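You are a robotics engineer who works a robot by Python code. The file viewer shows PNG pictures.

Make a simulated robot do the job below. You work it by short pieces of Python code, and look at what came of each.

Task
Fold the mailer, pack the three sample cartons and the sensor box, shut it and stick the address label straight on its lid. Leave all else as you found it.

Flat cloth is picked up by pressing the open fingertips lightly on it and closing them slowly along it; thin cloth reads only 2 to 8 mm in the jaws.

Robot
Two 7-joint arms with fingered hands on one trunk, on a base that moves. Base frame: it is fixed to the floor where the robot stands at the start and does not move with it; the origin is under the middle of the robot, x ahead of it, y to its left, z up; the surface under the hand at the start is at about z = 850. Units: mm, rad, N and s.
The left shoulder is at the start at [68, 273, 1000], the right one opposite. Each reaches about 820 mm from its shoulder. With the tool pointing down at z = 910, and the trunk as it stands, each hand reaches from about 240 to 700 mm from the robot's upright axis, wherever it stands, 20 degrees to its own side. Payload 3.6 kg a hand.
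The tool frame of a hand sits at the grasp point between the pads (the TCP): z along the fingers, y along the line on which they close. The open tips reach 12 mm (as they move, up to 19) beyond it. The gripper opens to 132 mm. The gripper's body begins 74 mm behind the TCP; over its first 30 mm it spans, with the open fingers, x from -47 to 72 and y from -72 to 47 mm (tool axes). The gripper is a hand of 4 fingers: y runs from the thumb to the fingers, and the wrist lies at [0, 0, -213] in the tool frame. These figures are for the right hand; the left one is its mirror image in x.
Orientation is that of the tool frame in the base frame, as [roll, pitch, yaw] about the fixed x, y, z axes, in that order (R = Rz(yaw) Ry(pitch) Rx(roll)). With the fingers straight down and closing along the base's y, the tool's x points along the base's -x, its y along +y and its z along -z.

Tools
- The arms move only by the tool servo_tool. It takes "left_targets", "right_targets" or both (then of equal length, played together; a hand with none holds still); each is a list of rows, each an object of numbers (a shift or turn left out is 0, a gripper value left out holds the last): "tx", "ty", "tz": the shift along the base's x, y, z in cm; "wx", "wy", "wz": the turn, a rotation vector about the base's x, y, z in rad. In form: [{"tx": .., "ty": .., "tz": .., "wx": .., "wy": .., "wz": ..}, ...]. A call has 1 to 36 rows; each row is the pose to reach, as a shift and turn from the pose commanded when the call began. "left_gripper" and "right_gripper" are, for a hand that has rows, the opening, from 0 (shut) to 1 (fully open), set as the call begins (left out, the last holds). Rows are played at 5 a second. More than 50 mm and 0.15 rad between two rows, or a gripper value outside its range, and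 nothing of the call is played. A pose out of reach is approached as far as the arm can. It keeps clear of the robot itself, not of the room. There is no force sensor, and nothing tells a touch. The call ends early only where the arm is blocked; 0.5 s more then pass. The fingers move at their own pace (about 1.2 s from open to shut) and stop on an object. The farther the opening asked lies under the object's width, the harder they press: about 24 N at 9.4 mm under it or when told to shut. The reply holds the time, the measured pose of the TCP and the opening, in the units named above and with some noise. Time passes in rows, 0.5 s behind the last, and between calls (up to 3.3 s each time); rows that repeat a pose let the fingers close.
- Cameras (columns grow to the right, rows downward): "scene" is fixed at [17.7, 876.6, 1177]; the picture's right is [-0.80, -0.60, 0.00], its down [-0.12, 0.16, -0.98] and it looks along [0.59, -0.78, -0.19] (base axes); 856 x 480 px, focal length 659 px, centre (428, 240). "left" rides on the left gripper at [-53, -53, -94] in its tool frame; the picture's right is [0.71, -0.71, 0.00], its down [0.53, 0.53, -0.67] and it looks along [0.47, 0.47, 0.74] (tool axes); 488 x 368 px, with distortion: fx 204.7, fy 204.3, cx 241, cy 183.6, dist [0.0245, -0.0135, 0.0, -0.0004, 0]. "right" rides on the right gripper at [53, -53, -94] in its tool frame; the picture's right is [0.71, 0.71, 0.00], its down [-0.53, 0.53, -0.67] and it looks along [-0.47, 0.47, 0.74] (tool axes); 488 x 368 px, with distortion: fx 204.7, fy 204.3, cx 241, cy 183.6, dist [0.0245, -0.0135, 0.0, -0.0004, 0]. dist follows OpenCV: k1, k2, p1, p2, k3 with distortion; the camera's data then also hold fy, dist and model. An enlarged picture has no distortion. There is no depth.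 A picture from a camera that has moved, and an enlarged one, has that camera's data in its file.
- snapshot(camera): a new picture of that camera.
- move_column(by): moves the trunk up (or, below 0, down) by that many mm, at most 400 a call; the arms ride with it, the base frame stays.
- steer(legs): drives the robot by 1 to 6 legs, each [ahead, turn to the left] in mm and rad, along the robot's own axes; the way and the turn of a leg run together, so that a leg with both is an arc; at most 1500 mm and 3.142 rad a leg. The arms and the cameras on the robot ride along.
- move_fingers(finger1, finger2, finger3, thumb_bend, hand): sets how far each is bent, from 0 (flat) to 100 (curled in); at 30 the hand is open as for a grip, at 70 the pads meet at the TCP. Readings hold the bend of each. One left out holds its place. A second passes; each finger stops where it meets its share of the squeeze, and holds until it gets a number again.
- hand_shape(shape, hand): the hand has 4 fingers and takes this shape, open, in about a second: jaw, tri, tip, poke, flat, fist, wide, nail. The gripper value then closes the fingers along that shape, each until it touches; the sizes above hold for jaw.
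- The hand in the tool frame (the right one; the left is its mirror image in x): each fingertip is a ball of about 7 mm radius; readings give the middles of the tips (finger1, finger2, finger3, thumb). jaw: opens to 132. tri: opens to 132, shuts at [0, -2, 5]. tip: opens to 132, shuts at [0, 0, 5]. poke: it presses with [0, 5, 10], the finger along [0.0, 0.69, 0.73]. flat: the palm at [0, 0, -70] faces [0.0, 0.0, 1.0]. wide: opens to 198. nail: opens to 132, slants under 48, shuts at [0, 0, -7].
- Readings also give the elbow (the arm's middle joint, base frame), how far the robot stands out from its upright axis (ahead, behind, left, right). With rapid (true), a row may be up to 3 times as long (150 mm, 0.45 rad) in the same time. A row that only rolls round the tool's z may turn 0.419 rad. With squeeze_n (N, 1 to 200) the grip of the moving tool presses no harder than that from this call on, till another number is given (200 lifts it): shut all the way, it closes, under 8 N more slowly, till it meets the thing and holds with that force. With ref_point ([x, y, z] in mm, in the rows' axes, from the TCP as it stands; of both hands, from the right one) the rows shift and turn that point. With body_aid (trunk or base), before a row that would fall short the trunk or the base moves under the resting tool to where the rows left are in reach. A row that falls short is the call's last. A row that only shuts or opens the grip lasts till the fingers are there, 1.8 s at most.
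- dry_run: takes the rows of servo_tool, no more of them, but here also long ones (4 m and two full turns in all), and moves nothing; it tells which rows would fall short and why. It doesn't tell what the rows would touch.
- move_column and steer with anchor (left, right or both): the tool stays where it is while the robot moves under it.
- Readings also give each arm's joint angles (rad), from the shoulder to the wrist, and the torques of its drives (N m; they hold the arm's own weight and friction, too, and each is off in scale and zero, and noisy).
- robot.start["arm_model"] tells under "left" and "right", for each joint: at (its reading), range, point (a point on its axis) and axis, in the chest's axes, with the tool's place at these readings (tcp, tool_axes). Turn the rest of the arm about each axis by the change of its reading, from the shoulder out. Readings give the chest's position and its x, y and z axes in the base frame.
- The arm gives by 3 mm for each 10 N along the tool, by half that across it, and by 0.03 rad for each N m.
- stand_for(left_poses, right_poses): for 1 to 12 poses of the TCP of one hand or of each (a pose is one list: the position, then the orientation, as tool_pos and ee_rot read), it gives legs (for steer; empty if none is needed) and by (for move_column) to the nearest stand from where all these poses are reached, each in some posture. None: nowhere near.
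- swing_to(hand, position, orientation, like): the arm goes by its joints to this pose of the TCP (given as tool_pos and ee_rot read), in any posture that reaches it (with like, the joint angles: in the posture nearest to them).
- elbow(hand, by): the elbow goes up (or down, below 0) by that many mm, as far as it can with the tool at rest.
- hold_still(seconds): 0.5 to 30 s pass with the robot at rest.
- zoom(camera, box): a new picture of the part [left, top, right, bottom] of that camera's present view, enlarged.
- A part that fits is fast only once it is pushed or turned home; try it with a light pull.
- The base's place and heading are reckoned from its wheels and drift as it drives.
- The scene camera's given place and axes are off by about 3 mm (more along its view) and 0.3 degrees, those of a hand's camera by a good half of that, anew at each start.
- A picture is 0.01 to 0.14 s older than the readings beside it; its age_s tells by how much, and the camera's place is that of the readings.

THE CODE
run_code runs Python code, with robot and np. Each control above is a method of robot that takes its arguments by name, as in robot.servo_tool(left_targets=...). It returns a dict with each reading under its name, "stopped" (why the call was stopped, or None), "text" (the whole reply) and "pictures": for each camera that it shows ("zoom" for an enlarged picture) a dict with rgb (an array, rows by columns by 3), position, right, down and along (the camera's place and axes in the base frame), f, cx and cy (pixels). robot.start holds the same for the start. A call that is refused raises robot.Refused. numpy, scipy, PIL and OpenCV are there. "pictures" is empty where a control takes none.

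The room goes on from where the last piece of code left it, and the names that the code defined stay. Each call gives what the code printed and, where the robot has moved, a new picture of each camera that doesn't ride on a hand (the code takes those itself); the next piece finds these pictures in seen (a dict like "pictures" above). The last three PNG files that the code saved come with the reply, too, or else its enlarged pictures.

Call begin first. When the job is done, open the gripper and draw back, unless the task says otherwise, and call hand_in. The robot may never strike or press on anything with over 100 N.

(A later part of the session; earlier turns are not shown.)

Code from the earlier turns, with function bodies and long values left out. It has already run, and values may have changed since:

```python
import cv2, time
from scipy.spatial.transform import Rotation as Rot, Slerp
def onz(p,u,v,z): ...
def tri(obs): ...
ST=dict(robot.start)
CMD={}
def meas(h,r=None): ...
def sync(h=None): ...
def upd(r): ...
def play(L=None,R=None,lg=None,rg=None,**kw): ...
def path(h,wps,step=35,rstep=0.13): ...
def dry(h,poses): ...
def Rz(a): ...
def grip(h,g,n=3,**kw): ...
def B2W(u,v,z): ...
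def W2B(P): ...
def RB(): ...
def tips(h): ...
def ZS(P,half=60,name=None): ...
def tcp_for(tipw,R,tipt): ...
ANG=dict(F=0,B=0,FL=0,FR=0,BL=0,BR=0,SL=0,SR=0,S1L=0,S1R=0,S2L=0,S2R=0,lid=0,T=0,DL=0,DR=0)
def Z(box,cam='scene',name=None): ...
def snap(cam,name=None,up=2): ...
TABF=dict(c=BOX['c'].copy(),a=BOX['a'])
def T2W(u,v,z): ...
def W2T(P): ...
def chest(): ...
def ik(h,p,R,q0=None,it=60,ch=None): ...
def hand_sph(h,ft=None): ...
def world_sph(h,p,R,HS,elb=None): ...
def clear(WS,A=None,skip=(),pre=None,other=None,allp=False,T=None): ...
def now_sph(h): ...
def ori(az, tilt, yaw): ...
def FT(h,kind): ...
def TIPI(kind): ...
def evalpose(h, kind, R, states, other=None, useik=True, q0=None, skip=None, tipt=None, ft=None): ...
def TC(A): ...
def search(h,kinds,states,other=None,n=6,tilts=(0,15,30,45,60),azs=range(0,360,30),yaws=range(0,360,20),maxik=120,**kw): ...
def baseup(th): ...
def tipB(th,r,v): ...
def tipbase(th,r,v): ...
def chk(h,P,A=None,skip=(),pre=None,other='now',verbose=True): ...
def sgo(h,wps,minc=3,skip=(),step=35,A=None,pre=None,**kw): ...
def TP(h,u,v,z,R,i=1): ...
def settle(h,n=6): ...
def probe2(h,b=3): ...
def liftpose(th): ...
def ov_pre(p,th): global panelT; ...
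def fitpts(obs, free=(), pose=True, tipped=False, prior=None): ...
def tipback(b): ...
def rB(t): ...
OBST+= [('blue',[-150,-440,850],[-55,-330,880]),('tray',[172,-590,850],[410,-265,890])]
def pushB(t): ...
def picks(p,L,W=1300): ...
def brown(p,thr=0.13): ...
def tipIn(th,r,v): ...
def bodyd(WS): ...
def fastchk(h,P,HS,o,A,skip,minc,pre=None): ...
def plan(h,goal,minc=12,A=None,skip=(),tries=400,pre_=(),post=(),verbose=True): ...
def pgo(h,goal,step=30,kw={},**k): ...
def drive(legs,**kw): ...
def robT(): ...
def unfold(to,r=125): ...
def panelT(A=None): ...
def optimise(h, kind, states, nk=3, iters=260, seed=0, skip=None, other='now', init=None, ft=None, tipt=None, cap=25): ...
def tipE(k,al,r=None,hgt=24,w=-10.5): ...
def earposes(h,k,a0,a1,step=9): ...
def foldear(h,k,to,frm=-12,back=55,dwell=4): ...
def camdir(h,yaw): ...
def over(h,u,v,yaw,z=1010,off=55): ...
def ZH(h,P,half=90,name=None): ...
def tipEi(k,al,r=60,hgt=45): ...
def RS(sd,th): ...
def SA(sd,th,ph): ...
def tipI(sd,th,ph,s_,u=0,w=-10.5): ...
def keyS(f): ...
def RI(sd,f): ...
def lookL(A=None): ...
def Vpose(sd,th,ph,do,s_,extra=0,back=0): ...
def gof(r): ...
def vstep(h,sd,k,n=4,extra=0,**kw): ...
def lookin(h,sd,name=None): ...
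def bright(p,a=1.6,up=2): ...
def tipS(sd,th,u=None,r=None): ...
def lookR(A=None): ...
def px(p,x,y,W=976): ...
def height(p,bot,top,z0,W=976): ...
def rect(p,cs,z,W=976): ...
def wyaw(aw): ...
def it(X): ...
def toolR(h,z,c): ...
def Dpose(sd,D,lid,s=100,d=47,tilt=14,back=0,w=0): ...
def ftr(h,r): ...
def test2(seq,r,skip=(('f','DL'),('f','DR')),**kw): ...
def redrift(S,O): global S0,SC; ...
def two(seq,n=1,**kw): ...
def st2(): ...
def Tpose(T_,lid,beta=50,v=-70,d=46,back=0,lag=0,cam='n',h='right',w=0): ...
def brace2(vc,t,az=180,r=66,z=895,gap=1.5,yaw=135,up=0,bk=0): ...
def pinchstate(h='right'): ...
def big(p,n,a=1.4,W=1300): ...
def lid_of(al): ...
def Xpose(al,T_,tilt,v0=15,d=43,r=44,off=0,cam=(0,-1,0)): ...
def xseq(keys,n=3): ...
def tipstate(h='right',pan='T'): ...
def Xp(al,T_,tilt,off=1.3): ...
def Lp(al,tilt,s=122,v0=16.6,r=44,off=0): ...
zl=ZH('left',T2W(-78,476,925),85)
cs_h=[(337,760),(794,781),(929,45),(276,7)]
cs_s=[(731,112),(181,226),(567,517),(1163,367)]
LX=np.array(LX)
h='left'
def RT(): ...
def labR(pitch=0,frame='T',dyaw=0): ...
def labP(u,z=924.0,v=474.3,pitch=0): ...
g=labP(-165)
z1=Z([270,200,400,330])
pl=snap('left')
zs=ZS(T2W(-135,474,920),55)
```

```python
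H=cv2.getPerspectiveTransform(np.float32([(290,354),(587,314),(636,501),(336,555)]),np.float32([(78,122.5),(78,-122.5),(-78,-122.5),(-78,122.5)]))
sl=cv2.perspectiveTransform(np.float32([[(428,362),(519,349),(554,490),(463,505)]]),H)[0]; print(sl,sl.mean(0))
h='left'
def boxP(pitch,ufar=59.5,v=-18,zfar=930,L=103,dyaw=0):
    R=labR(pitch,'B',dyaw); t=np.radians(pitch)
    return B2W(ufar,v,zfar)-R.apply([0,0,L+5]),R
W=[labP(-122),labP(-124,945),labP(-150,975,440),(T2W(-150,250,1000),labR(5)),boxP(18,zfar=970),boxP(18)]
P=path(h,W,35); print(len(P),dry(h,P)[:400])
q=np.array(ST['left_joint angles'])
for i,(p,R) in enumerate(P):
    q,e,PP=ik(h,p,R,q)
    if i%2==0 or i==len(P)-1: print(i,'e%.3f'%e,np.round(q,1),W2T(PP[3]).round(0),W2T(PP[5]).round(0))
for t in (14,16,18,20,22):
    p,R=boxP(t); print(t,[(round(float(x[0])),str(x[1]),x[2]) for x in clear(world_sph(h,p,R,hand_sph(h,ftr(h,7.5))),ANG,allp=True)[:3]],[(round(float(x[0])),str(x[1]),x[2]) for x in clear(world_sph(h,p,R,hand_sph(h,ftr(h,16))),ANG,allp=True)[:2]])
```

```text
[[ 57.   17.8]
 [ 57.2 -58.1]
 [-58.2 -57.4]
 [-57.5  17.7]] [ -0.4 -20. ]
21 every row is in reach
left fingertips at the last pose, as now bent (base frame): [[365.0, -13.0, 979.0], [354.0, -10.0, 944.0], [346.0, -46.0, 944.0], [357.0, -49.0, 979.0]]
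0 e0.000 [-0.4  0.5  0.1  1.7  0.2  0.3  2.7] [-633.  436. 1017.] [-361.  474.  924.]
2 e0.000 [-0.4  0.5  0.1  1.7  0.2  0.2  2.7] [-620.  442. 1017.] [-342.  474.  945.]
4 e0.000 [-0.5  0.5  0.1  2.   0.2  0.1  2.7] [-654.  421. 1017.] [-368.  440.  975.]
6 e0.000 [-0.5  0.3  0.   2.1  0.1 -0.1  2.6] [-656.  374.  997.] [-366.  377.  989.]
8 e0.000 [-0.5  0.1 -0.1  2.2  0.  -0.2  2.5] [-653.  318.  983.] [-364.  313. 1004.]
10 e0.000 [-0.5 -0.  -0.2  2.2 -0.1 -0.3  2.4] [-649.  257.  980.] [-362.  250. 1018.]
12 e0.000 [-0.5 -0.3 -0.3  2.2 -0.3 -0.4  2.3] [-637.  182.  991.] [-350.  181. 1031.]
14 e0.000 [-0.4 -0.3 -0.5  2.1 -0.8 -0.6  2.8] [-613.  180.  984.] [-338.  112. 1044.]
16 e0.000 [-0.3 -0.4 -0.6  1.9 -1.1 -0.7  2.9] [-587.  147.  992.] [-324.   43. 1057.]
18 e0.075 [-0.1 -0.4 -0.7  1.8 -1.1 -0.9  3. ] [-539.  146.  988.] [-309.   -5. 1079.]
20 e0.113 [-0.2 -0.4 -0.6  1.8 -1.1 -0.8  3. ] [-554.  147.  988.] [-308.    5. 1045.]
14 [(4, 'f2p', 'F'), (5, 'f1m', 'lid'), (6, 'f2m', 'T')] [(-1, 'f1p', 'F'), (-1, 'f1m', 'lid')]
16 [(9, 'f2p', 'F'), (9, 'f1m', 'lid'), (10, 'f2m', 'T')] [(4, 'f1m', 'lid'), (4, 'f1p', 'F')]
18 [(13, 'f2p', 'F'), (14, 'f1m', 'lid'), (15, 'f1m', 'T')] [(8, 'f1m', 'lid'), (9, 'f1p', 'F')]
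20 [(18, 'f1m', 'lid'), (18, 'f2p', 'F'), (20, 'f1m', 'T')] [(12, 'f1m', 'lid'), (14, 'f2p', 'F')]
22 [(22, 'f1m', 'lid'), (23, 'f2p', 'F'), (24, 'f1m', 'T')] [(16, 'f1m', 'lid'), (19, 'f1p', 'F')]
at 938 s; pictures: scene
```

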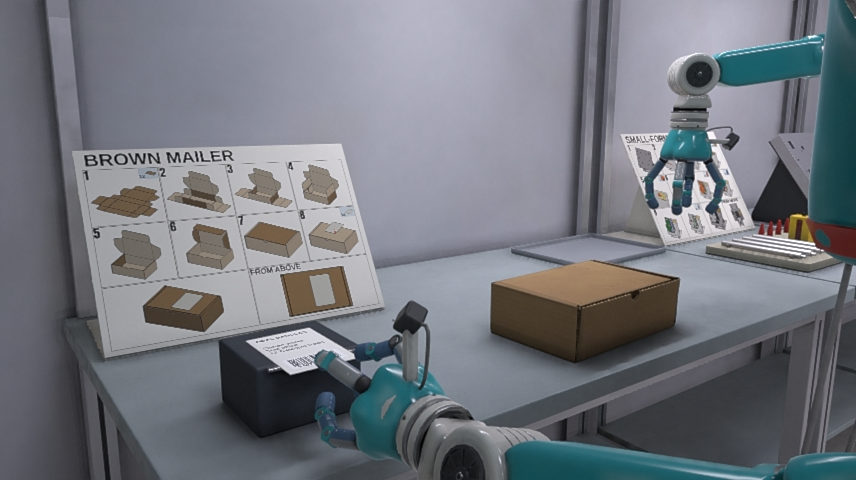

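```python
h='left'
sgo(h,[labP(-185,960),labP(-140,1060,430)],minc=15)
q=np.array(ST['left_joint angles']); print(np.round(q,2))
qf=q.copy(); qf[4]=q[4]+np.pi if q[4]<0 else q[4]+2.2; qf[4]=min(qf[4],2.3); qf[6]=q[6]-(qf[4]-q[4]); qf[5]=-q[5]
qf,e,_=ik(h,*CMD[h],qf,it=200); print(np.round(qf,2),e)
q=qf.copy()
for i,(p,R) in enumerate(path(h,[labP(-185,960),labP(-165)]+W,35)):
    q,e,PP=ik(h,p,R,q)
    if i%3==0: print(i,'e%.3f'%e,np.round(q,1),W2T(PP[3]).round(0))
print(np.round(q,1),e)
```

```text
chk left (33.4, 'f1d', 'label', 0) of 6 q [-0.44, 0.52, 0.18, 2.22, 0.23, -0.23, 2.71]
[-0.5  0.5  0.2  2.2  0.3 -0.2  2.6]
[-0.5  0.8  0.1  2.2  2.5  0.3  0.6] 0.001434700742143894
0 e0.000 [-0.5  0.7  0.1  2.1  2.4  0.1  0.6] [-657.  466. 1052.]
3 e0.000 [-0.5  0.3  0.3  1.9  2.3 -0.3  0.5] [-672.  380. 1008.]
6 e0.000 [-0.4  0.3  0.3  1.7  2.3 -0.4  0.4] [-624.  369.  985.]
9 e0.000 [-0.4  0.4  0.2  1.9  2.2 -0.2  0.6] [-635.  394.  998.]
12 e0.000 [-0.5  0.5 -0.1  2.1  2.2  0.2  0.6] [-652.  414. 1014.]
15 e0.000 [-0.4  0.5 -0.4  2.2  2.3  0.5  0.4] [-623.  409. 1001.]
18 e0.000 [-0.2  0.3 -0.6  2.2  2.3  0.8  0.2] [-578.  349.  970.]
21 e0.000 [-0.1  0.  -0.7  2.1  2.2  1.   0.1] [-537.  260.  959.]
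24 e0.000 [ 0.1 -0.3 -0.8  1.8  2.1  1.1  0.1] [-501.  172.  978.]
[ 0.  -0.2 -0.8  1.7  2.   1.   0.2] 2.7535414068579337e-05
at 940 s; pictures: scene
```

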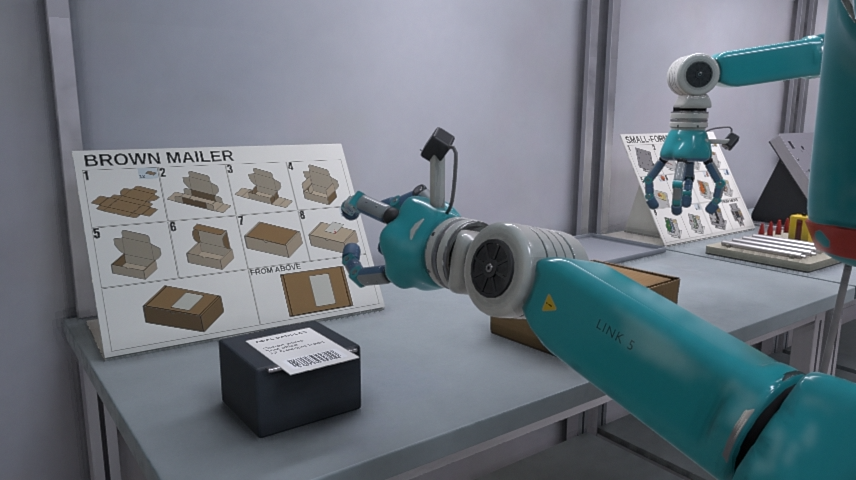

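```python
h='left'
p,R=CMD[h]
r=upd(robot.swing_to(hand='left',position=[float(x) for x in p],orientation=[float(x) for x in R.as_euler('xyz')],like=[float(x) for x in qf])); print(r['stopped'],np.round(ST['left_joint angles'],2))
print(np.array(ST['left_tool_pos'])-p)
sync('left')
sgo(h,[labP(-185,960),labP(-160)],minc=15)
print(np.round(ST['left_joint angles'],1),W2T(tips(h)),W2T(tips(h)).mean(0))
print((meas(h)[1]*CMD[h][1].inv()).as_rotvec()*57.3)
P=path(h,W,35); print(dry(h,P)[:100])
zl=ZH('left',T2W(-90,474,924),75); big(zl,'b.png',1.1,1200)
```

```text
None [-0.5  0.8  0.   2.2  2.4  0.3  0.7]
[-1.8 -0.3  0.5]
  chk left (23.3, 'f3d', 'label', 5) of 6 q [-0.39, 0.24, 0.34, 1.73, 2.22, -0.4, 0.48]
[-0.4  0.3  0.3  1.7  2.2 -0.4  0.5] [[-160.1  492.5  941.4]
 [-160.1  492.9  905.6]
 [-160.   456.3  905.3]
 [-159.6  456.9  941.7]] [-160.   474.6  923.5]
[-0.2  0.1  0.1]
left hand would fall short: row 19 (row 19: the arm would meet the robot's body; short by 11.0 mm an
at 945 s; pictures: scene, b.png
```

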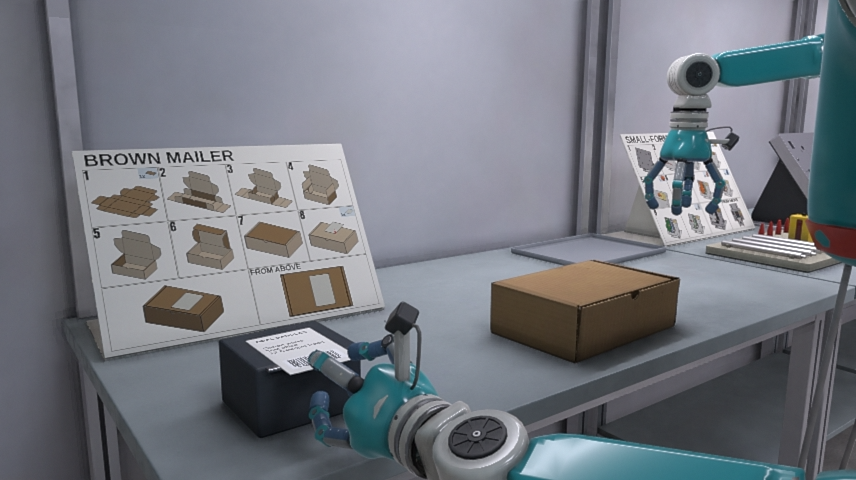

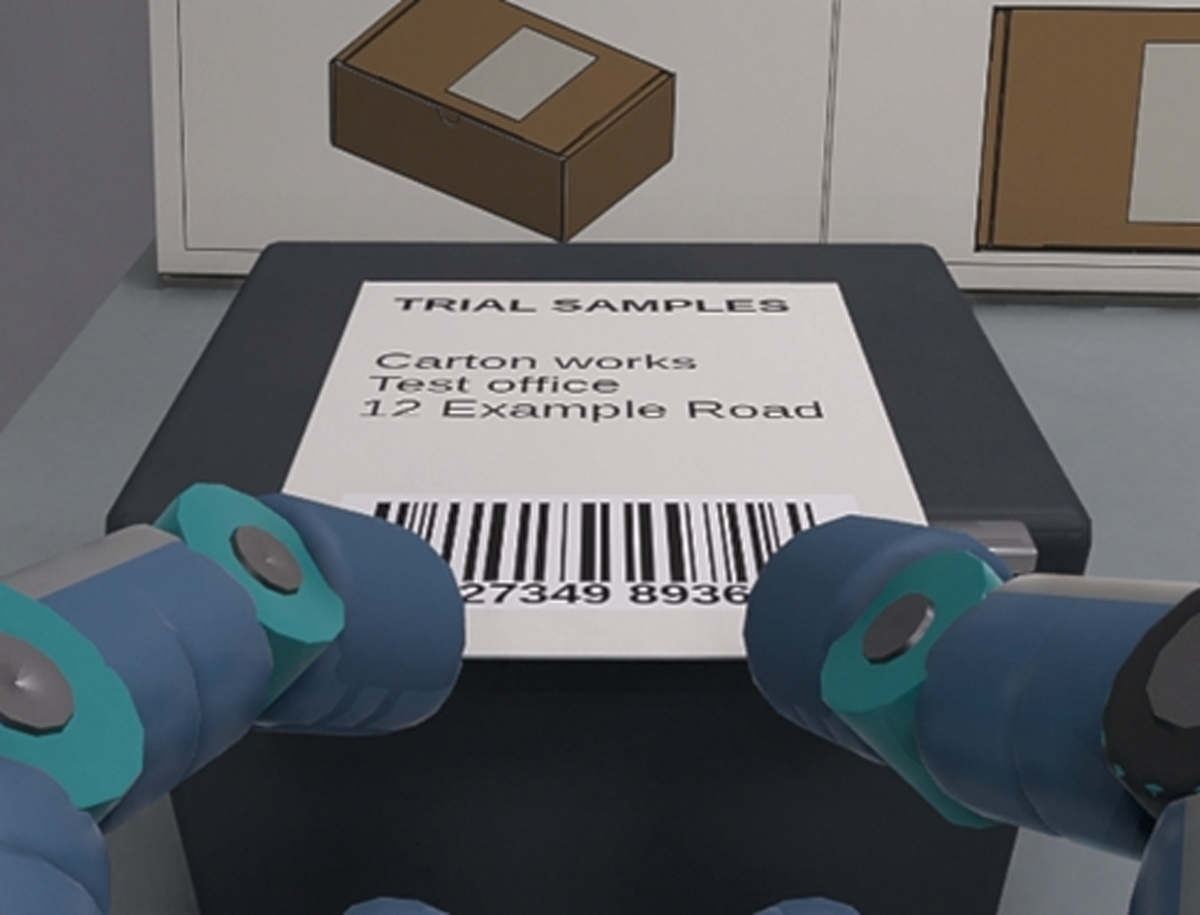

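```python
h='left'
print([W2T(onz(zl,*px(zl,*c,1200),924.4)).round(1) for c in ((362,281),(837,283),(600,657))])
play(L=[labP(u,924.3) for u in (-150,-140,-132,-126,-122.5,-122.5)])
print(W2T(tips(h)))
grip(h,0.0,6)
print(ST['left_grip_width'],W2T(tips(h)),W2T(tips(h)).mean(0))
zs=ZS(T2W(-90,474,925),55); big(zs,'a.png',1.3)
play(L=[labP(-122.5,z) for z in (926,928,931,934,934)])
print(W2T(tips(h)).mean(0))
zs=ZS(T2W(-90,474,925),55); big(zs,'c.png',1.3)
zl=ZH('left',T2W(-80,474,934),75); big(zl,'b.png',1.1,1200)
```

```text
[array([-25.9, 511.6, 924.4]), array([-26. , 436.7, 924.4]), array([-137.9,  474. ,  924.4])]
[[-121.   492.8  942. ]
 [-121.   493.2  906.2]
 [-120.9  456.6  906. ]
 [-120.4  457.3  942.4]]
0.9 [[-120.6  479.7  930.5]
 [-120.5  478.9  920.7]
 [-120.1  470.   920.6]
 [-120.9  470.2  929.8]] [-120.5  474.7  925.4]
[-122.3  475.6  934.1]
at 950 s; pictures: scene, a.png, c.png, b.png
```

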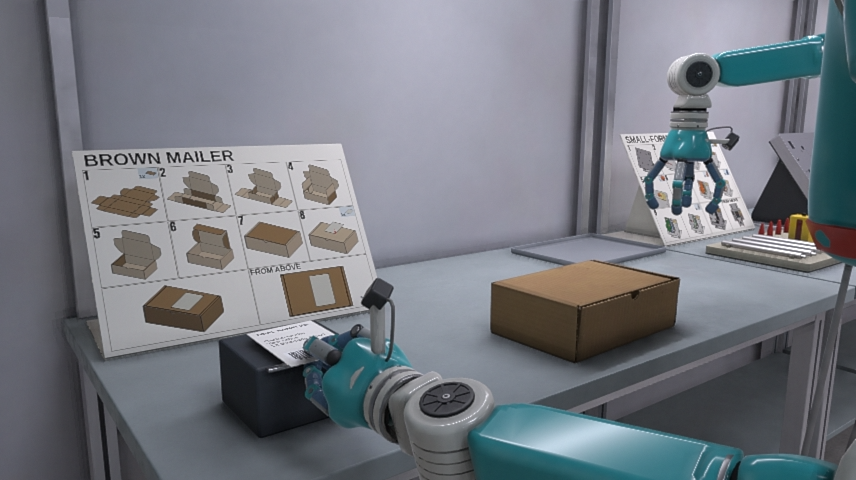

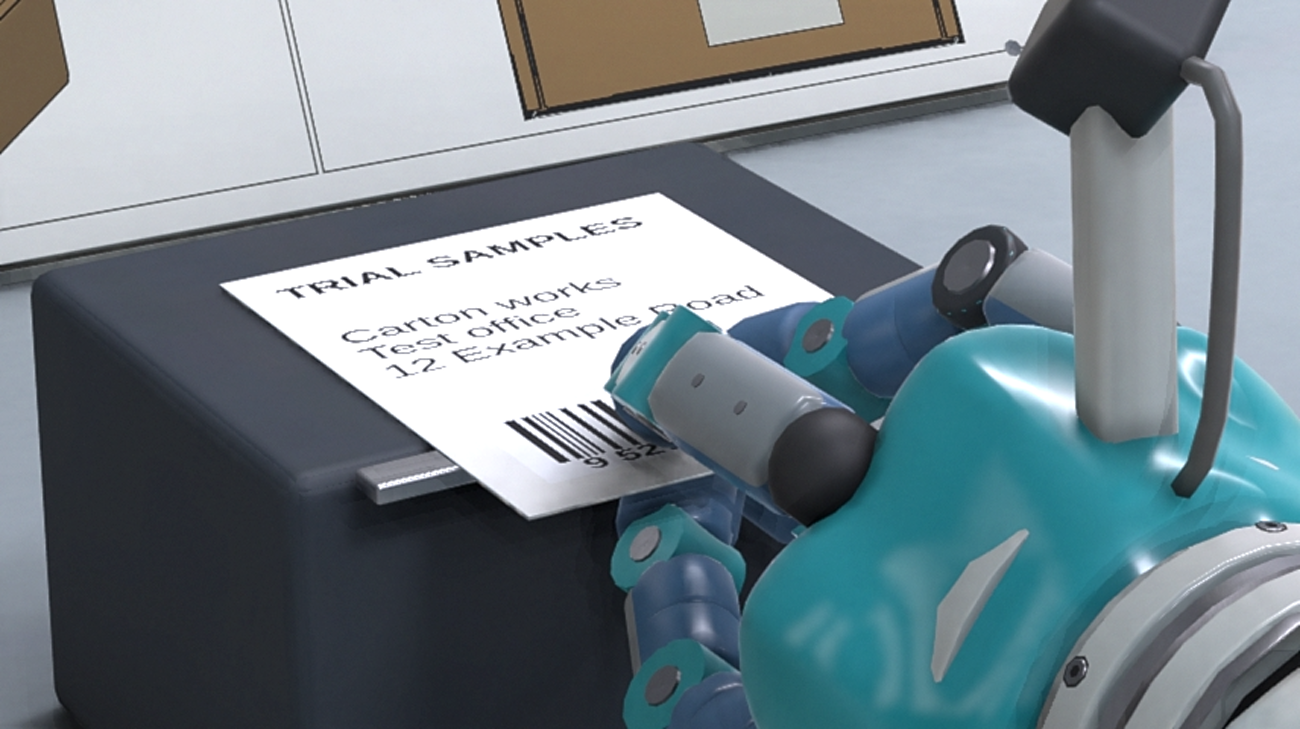

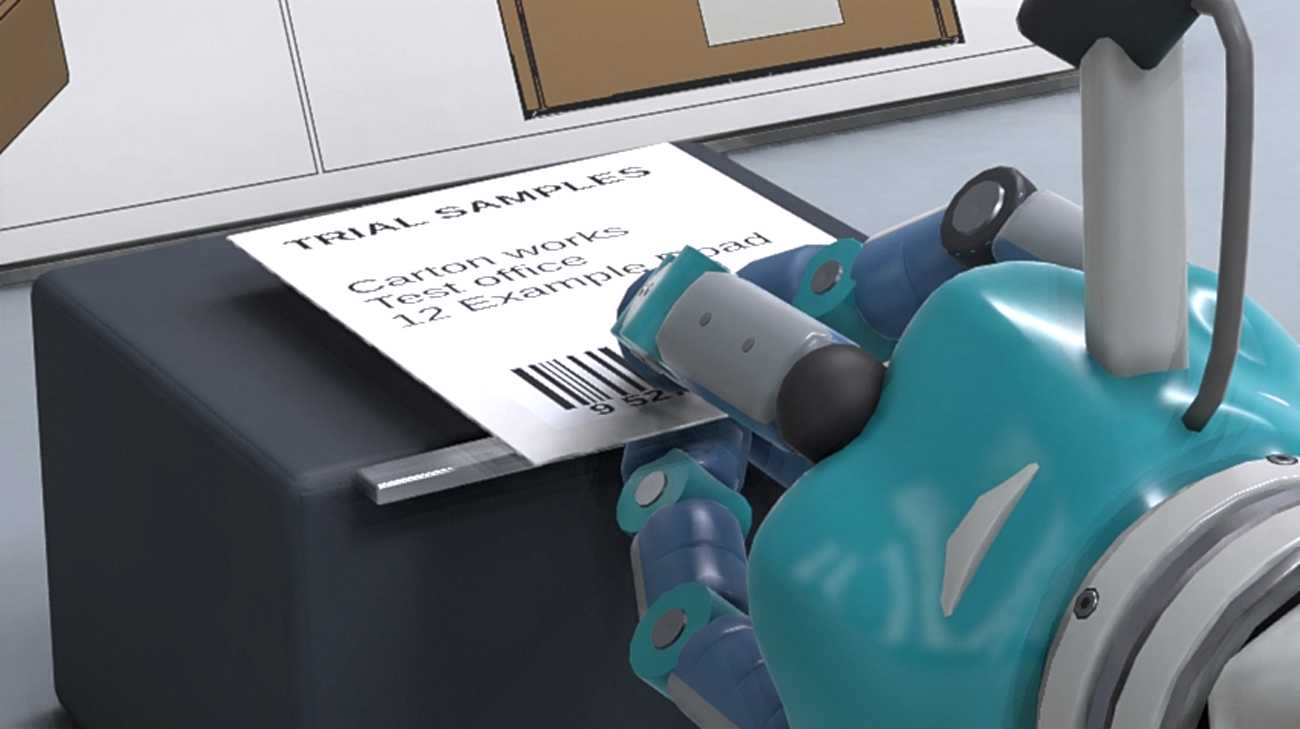

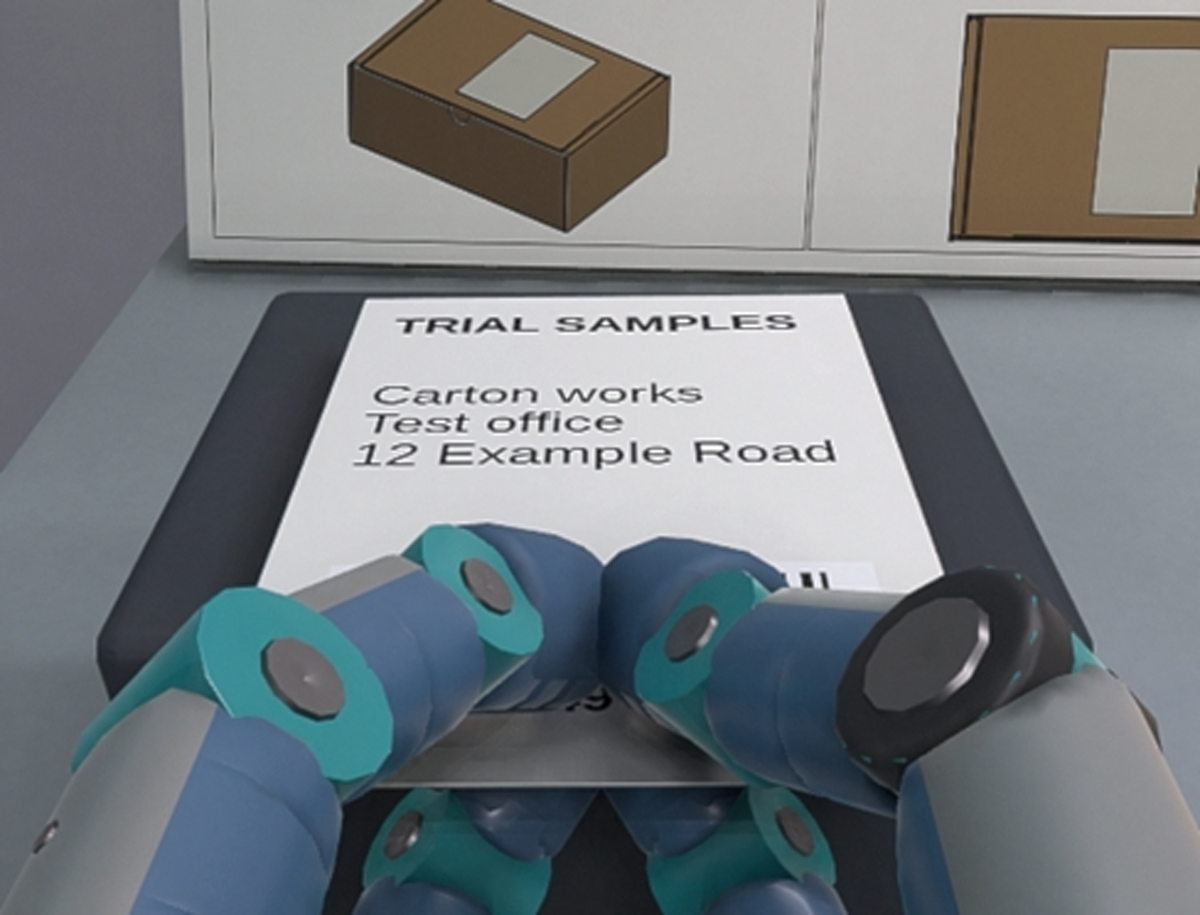

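```python
h='left'; pm,Rm=meas(h)
def intool(X): return Rm.inv().apply(X-pm)
def lab_frame(X):   # along the hand, to the left, up
    x=intool(X); return np.array([x[2],(-x[0]+x[1])/np.sqrt(2)*np.sign(Rm.apply([-1,1,0])@RT().apply([0,1,0])),(-x[0]-x[1])/np.sqrt(2)]).round(1)
for a,b in (((366,299),(227,237)),((844,294),(668,142))):
    X,e=tri([(zl,*px(zl,*a,1200)),(zs,*px(zs,*b,1300))]); print(W2T(X).round(1),lab_frame(X),np.round(e,1))
print(W2T(onz(zs,*px(zs,533,463,1300),934.3)))
for pitch,zf in ((17,945),(17,940),(16,945),(12,955)):
    W=[labP(-126,955),labP(-140,965,400),(T2W(-140,250,975),labR(5)),boxP(pitch,zfar=zf,v=60),boxP(pitch,zfar=zf,v=-20),boxP(17,v=-20),boxP(17,ufar=35,v=-20,zfar=932)]
    P=path(h,W,30); print(pitch,zf,len(P),dry(h,P)[:160])
```

```text
[-20.1 512.1 931.5] [107.2  36.5  -1.9] [1.6 1.6]
[-18.8 434.8 932.1] [108.2 -40.7  -1.4] [1.6 1.6]
[-136.7  514.3  934.3]
17 945 22 left hand would fall short: row 20 (row 20: the arm would meet the robot's body; short by 19.0 mm and 0.0 rad; another posture of the arm reaches the last pose;
17 940 22 left hand would fall short: row 20 (row 20: the arm would meet the robot's body; short by 19.0 mm and 0.0 rad; another posture of the arm reaches the last pose;
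16 945 22 left hand would fall short: row 20 (row 20: the arm would meet the robot's body; short by 19.0 mm and 0.0 rad; another posture of the arm reaches the last pose;
12 955 22 left hand would fall short: row 20 (row 20: the arm would meet the robot's body; short by 9.0 mm and 0.0 rad; another posture of the arm reaches the last pose;
at 950 s; pictures: scene
```

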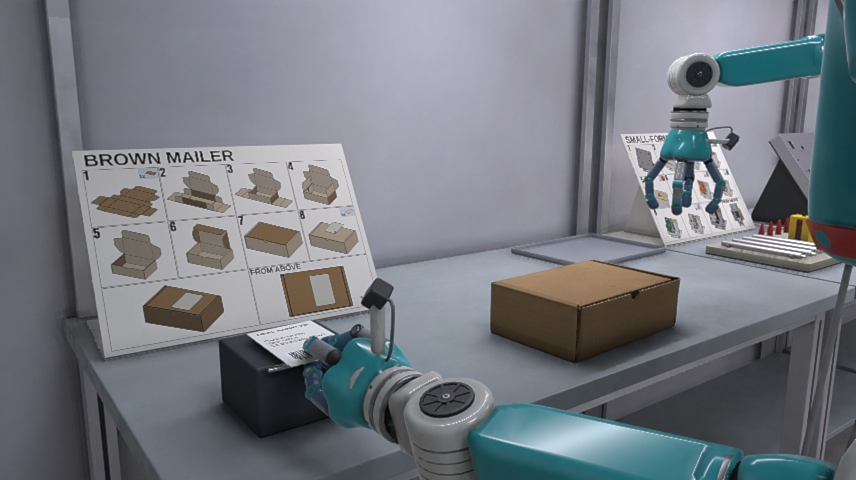

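```python
h='left'; OBST[:]=[o for o in OBST if o[0]!='label']
W=[labP(-126,955),labP(-140,965,400),(T2W(-135,250,975),labR(5)),boxP(17,zfar=955,v=110)]
sgo(h,W,minc=5,step=25)
print(np.round(ST['left_joint angles'],1),W2T(ST['left_elbow']))
r=upd(robot.elbow(hand='left',by=120)); print(r['stopped'],np.round(ST['left_joint angles'],1),W2T(ST['left_elbow']),np.array(ST['left_tool_pos'])-CMD[h][0])
W=[boxP(17,zfar=945,v=-20),boxP(17,v=-20),boxP(17,ufar=35,v=-20,zfar=932),boxP(17,ufar=15,v=-20,zfar=945)]
P=path(h,W,30); print(len(P),dry(h,P)[:260])
zl=ZH('left',B2W(10,80,935),130); big(zl,'b.png',1.1,1200)
```

```text
chk left (21.8, 'f1d', 'printer', 0) of 18 q [-0.07, 0.04, -0.67, 2.07, 2.28, 1.01, 0.02]
[-0.1  0.  -0.7  2.1  2.3  1.   0. ] [-535.7  267.9  957.1]
None [ 0.8  0.6 -1.4  2.1  2.7  1.7  0.9] [-302.8  389.5 1081.5] [4.6 1.5 0.8]
8 every row is in reach
left fingertips at the last pose, as now bent (base frame): [[319.0, -17.0, 979.0], [315.0, -17.0, 971.0], [314.0, -25.0, 971.0], [316.0, -26.0, 979.0]]
at 956 s; pictures: scene, b.png
```

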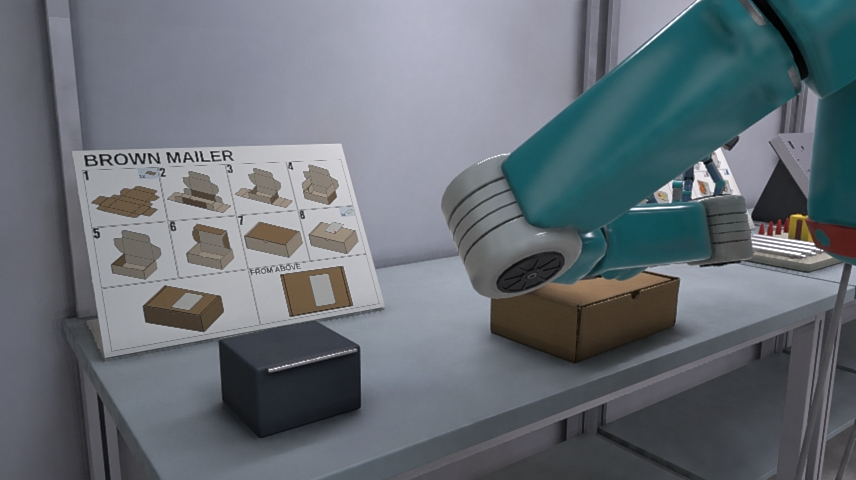

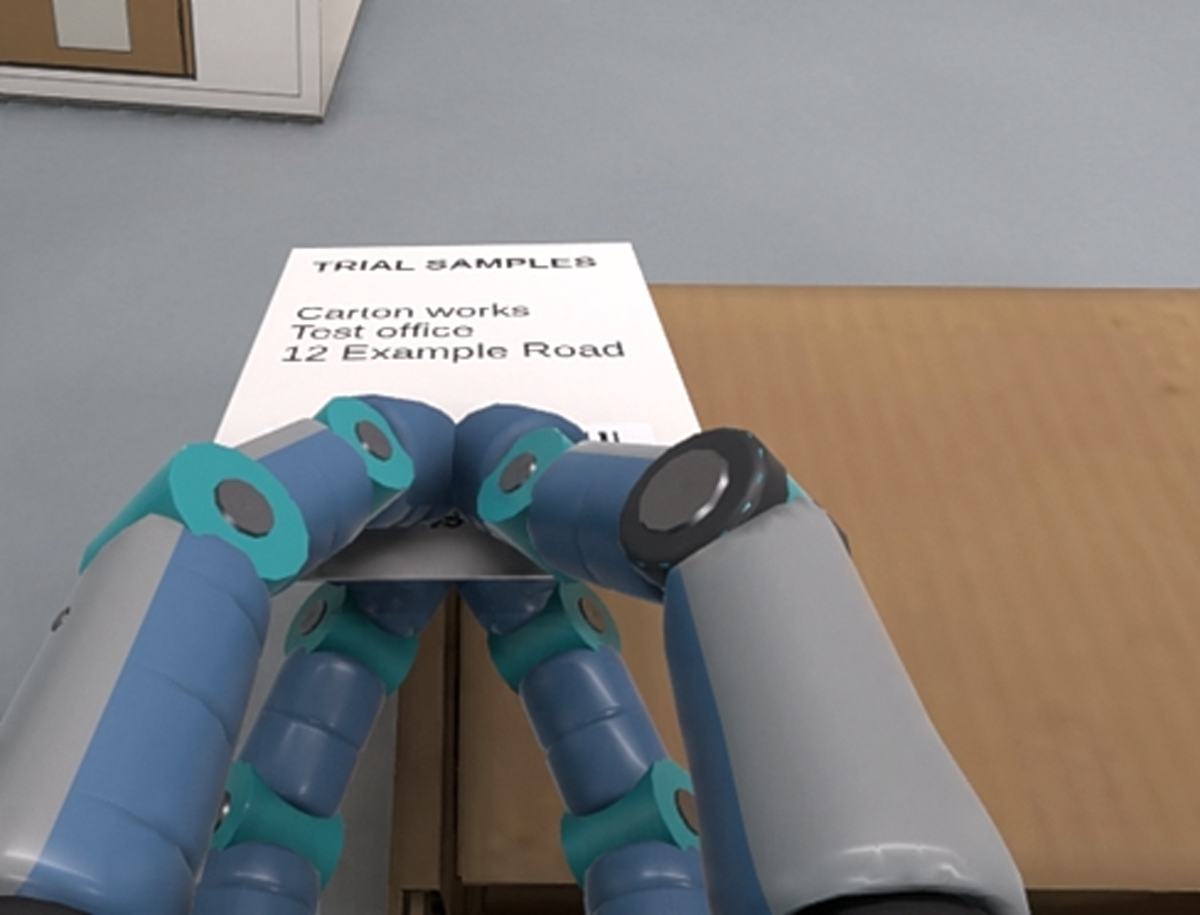

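```python
sgo('left',[boxP(17,zfar=942,v=-20)],minc=5,step=25)
print(np.round(ST['left_joint angles'],1),W2T(ST['left_elbow']),W2B(ST['left_tool_pos'])-W2B(CMD['left'][0]))
def pinP(u,z,v=-20,r=38,t=12):
    R=ori(180,t,45); ft=FT('right','jaw%d'%r); X=RB().inv().apply(R.apply(ft)); i=np.argsort(X[:,0])[:2]
    return tcp_for(B2W(u,v,z),R,ft[i].mean(0)),R
grip('right',gof(38),2)
g=(B2W(20,-150,1000),ori(-100,8,45))
sgo('right',[g],minc=10)
zl=ZH('left',B2W(20,-20,935),120); big(zl,'a.png',1.0,1300)
zr=ZH('right',B2W(10,-20,935),120); big(zr,'b.png',1.0,1300)
print(dry('right',path('right',[pinP(52,960),pinP(52,937)]))[:100])
```

```text
chk left (23.9, 'f2p', 'F', 5) of 6 q [0.83, 0.16, -1.44, 1.7, 2.68, 1.75, 0.86]
[ 0.6  0.1 -1.2  1.7  2.5  1.6  0.6] [-346.5  259.  1014.8] [ 3.   0.6 -2.6]
  chk right (60.4, 'f1d', 'S1R', 3) of 4 q [1.35, 0.65, -1.33, 1.35, 1.57, -1.32, -1.49]
every row is in reach
right fingertips at the last pose, as now bent (base frame): [[440.0, -75.0, 9
at 960 s; pictures: scene, a.png, b.png
```

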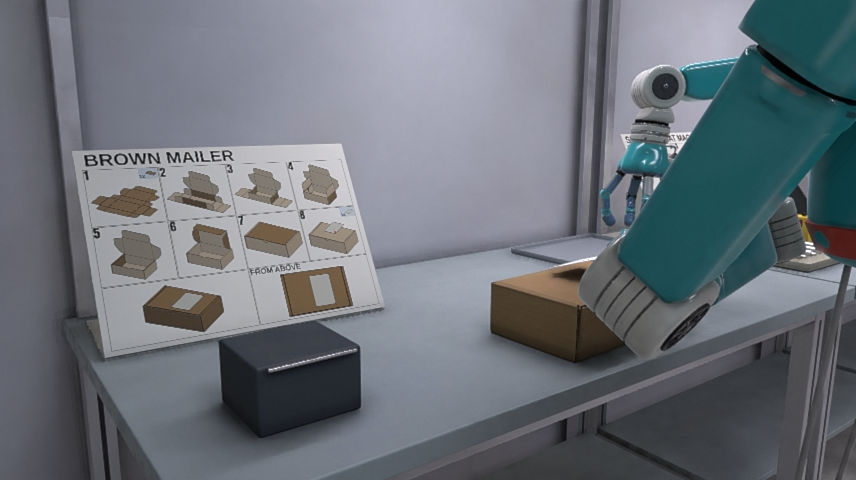

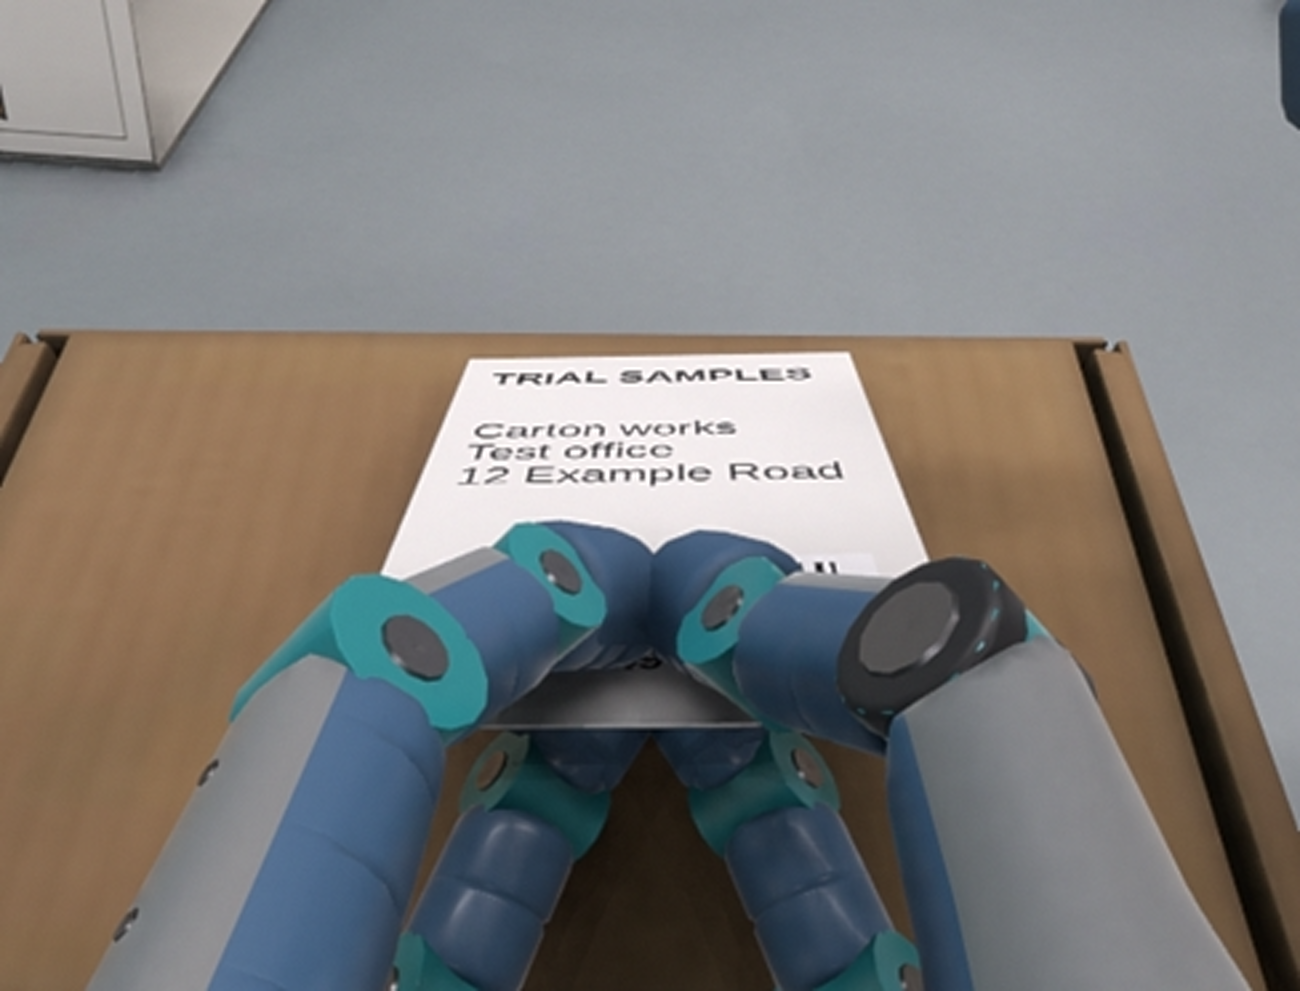

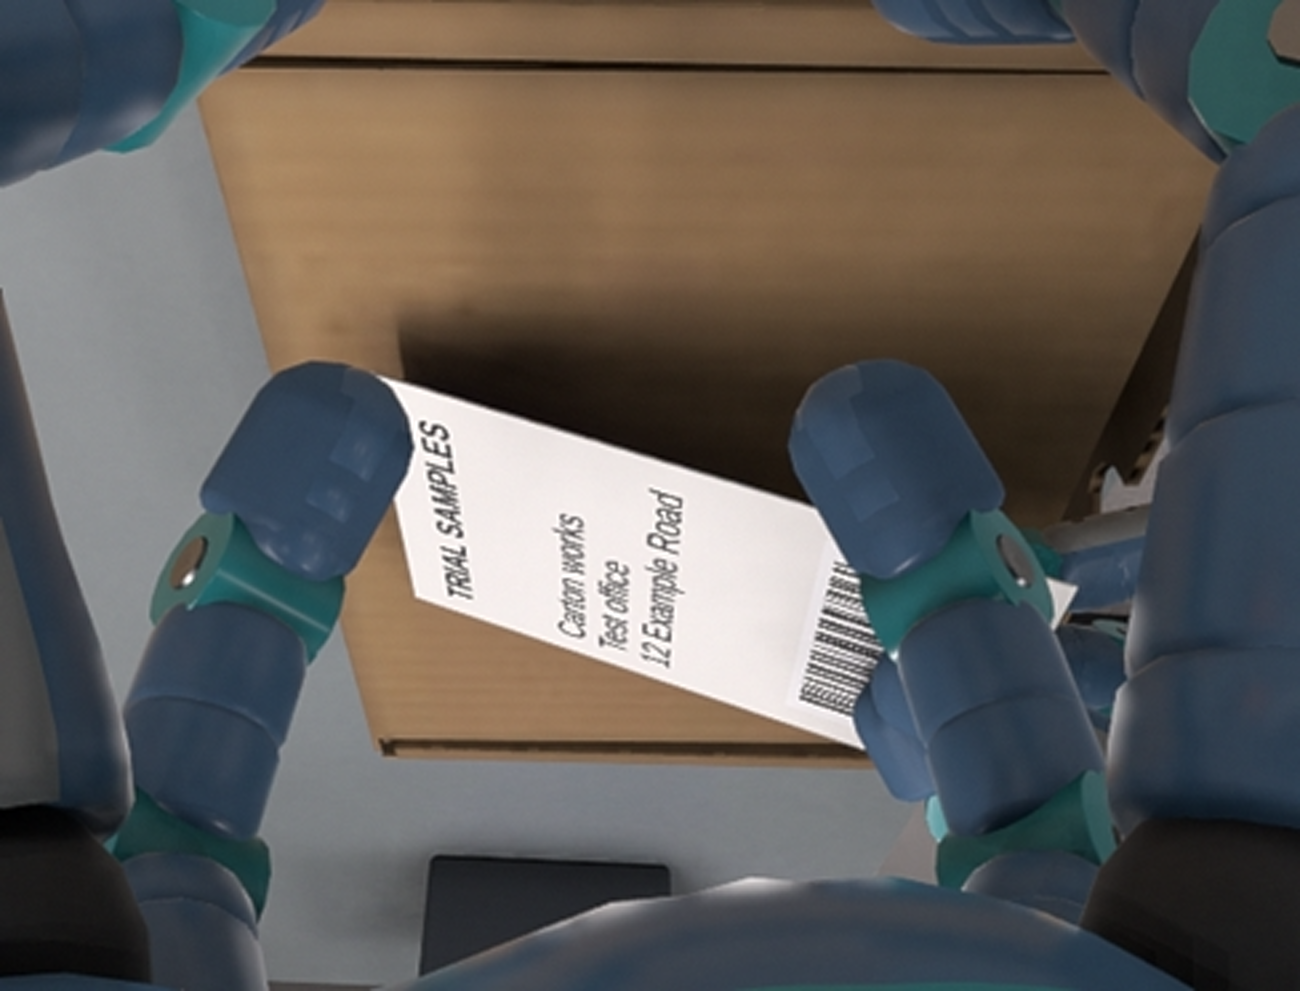

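```python
grip('right',1.0,5)
zl=ZH('left',B2W(20,-20,935),135); big(zl,'a.png',1.0,1300)
zr=ZH('right',B2W(10,-20,935),130); big(zr,'b.png',1.0,1300)
```

```text
at 962 s; pictures: scene, a.png, b.png
```

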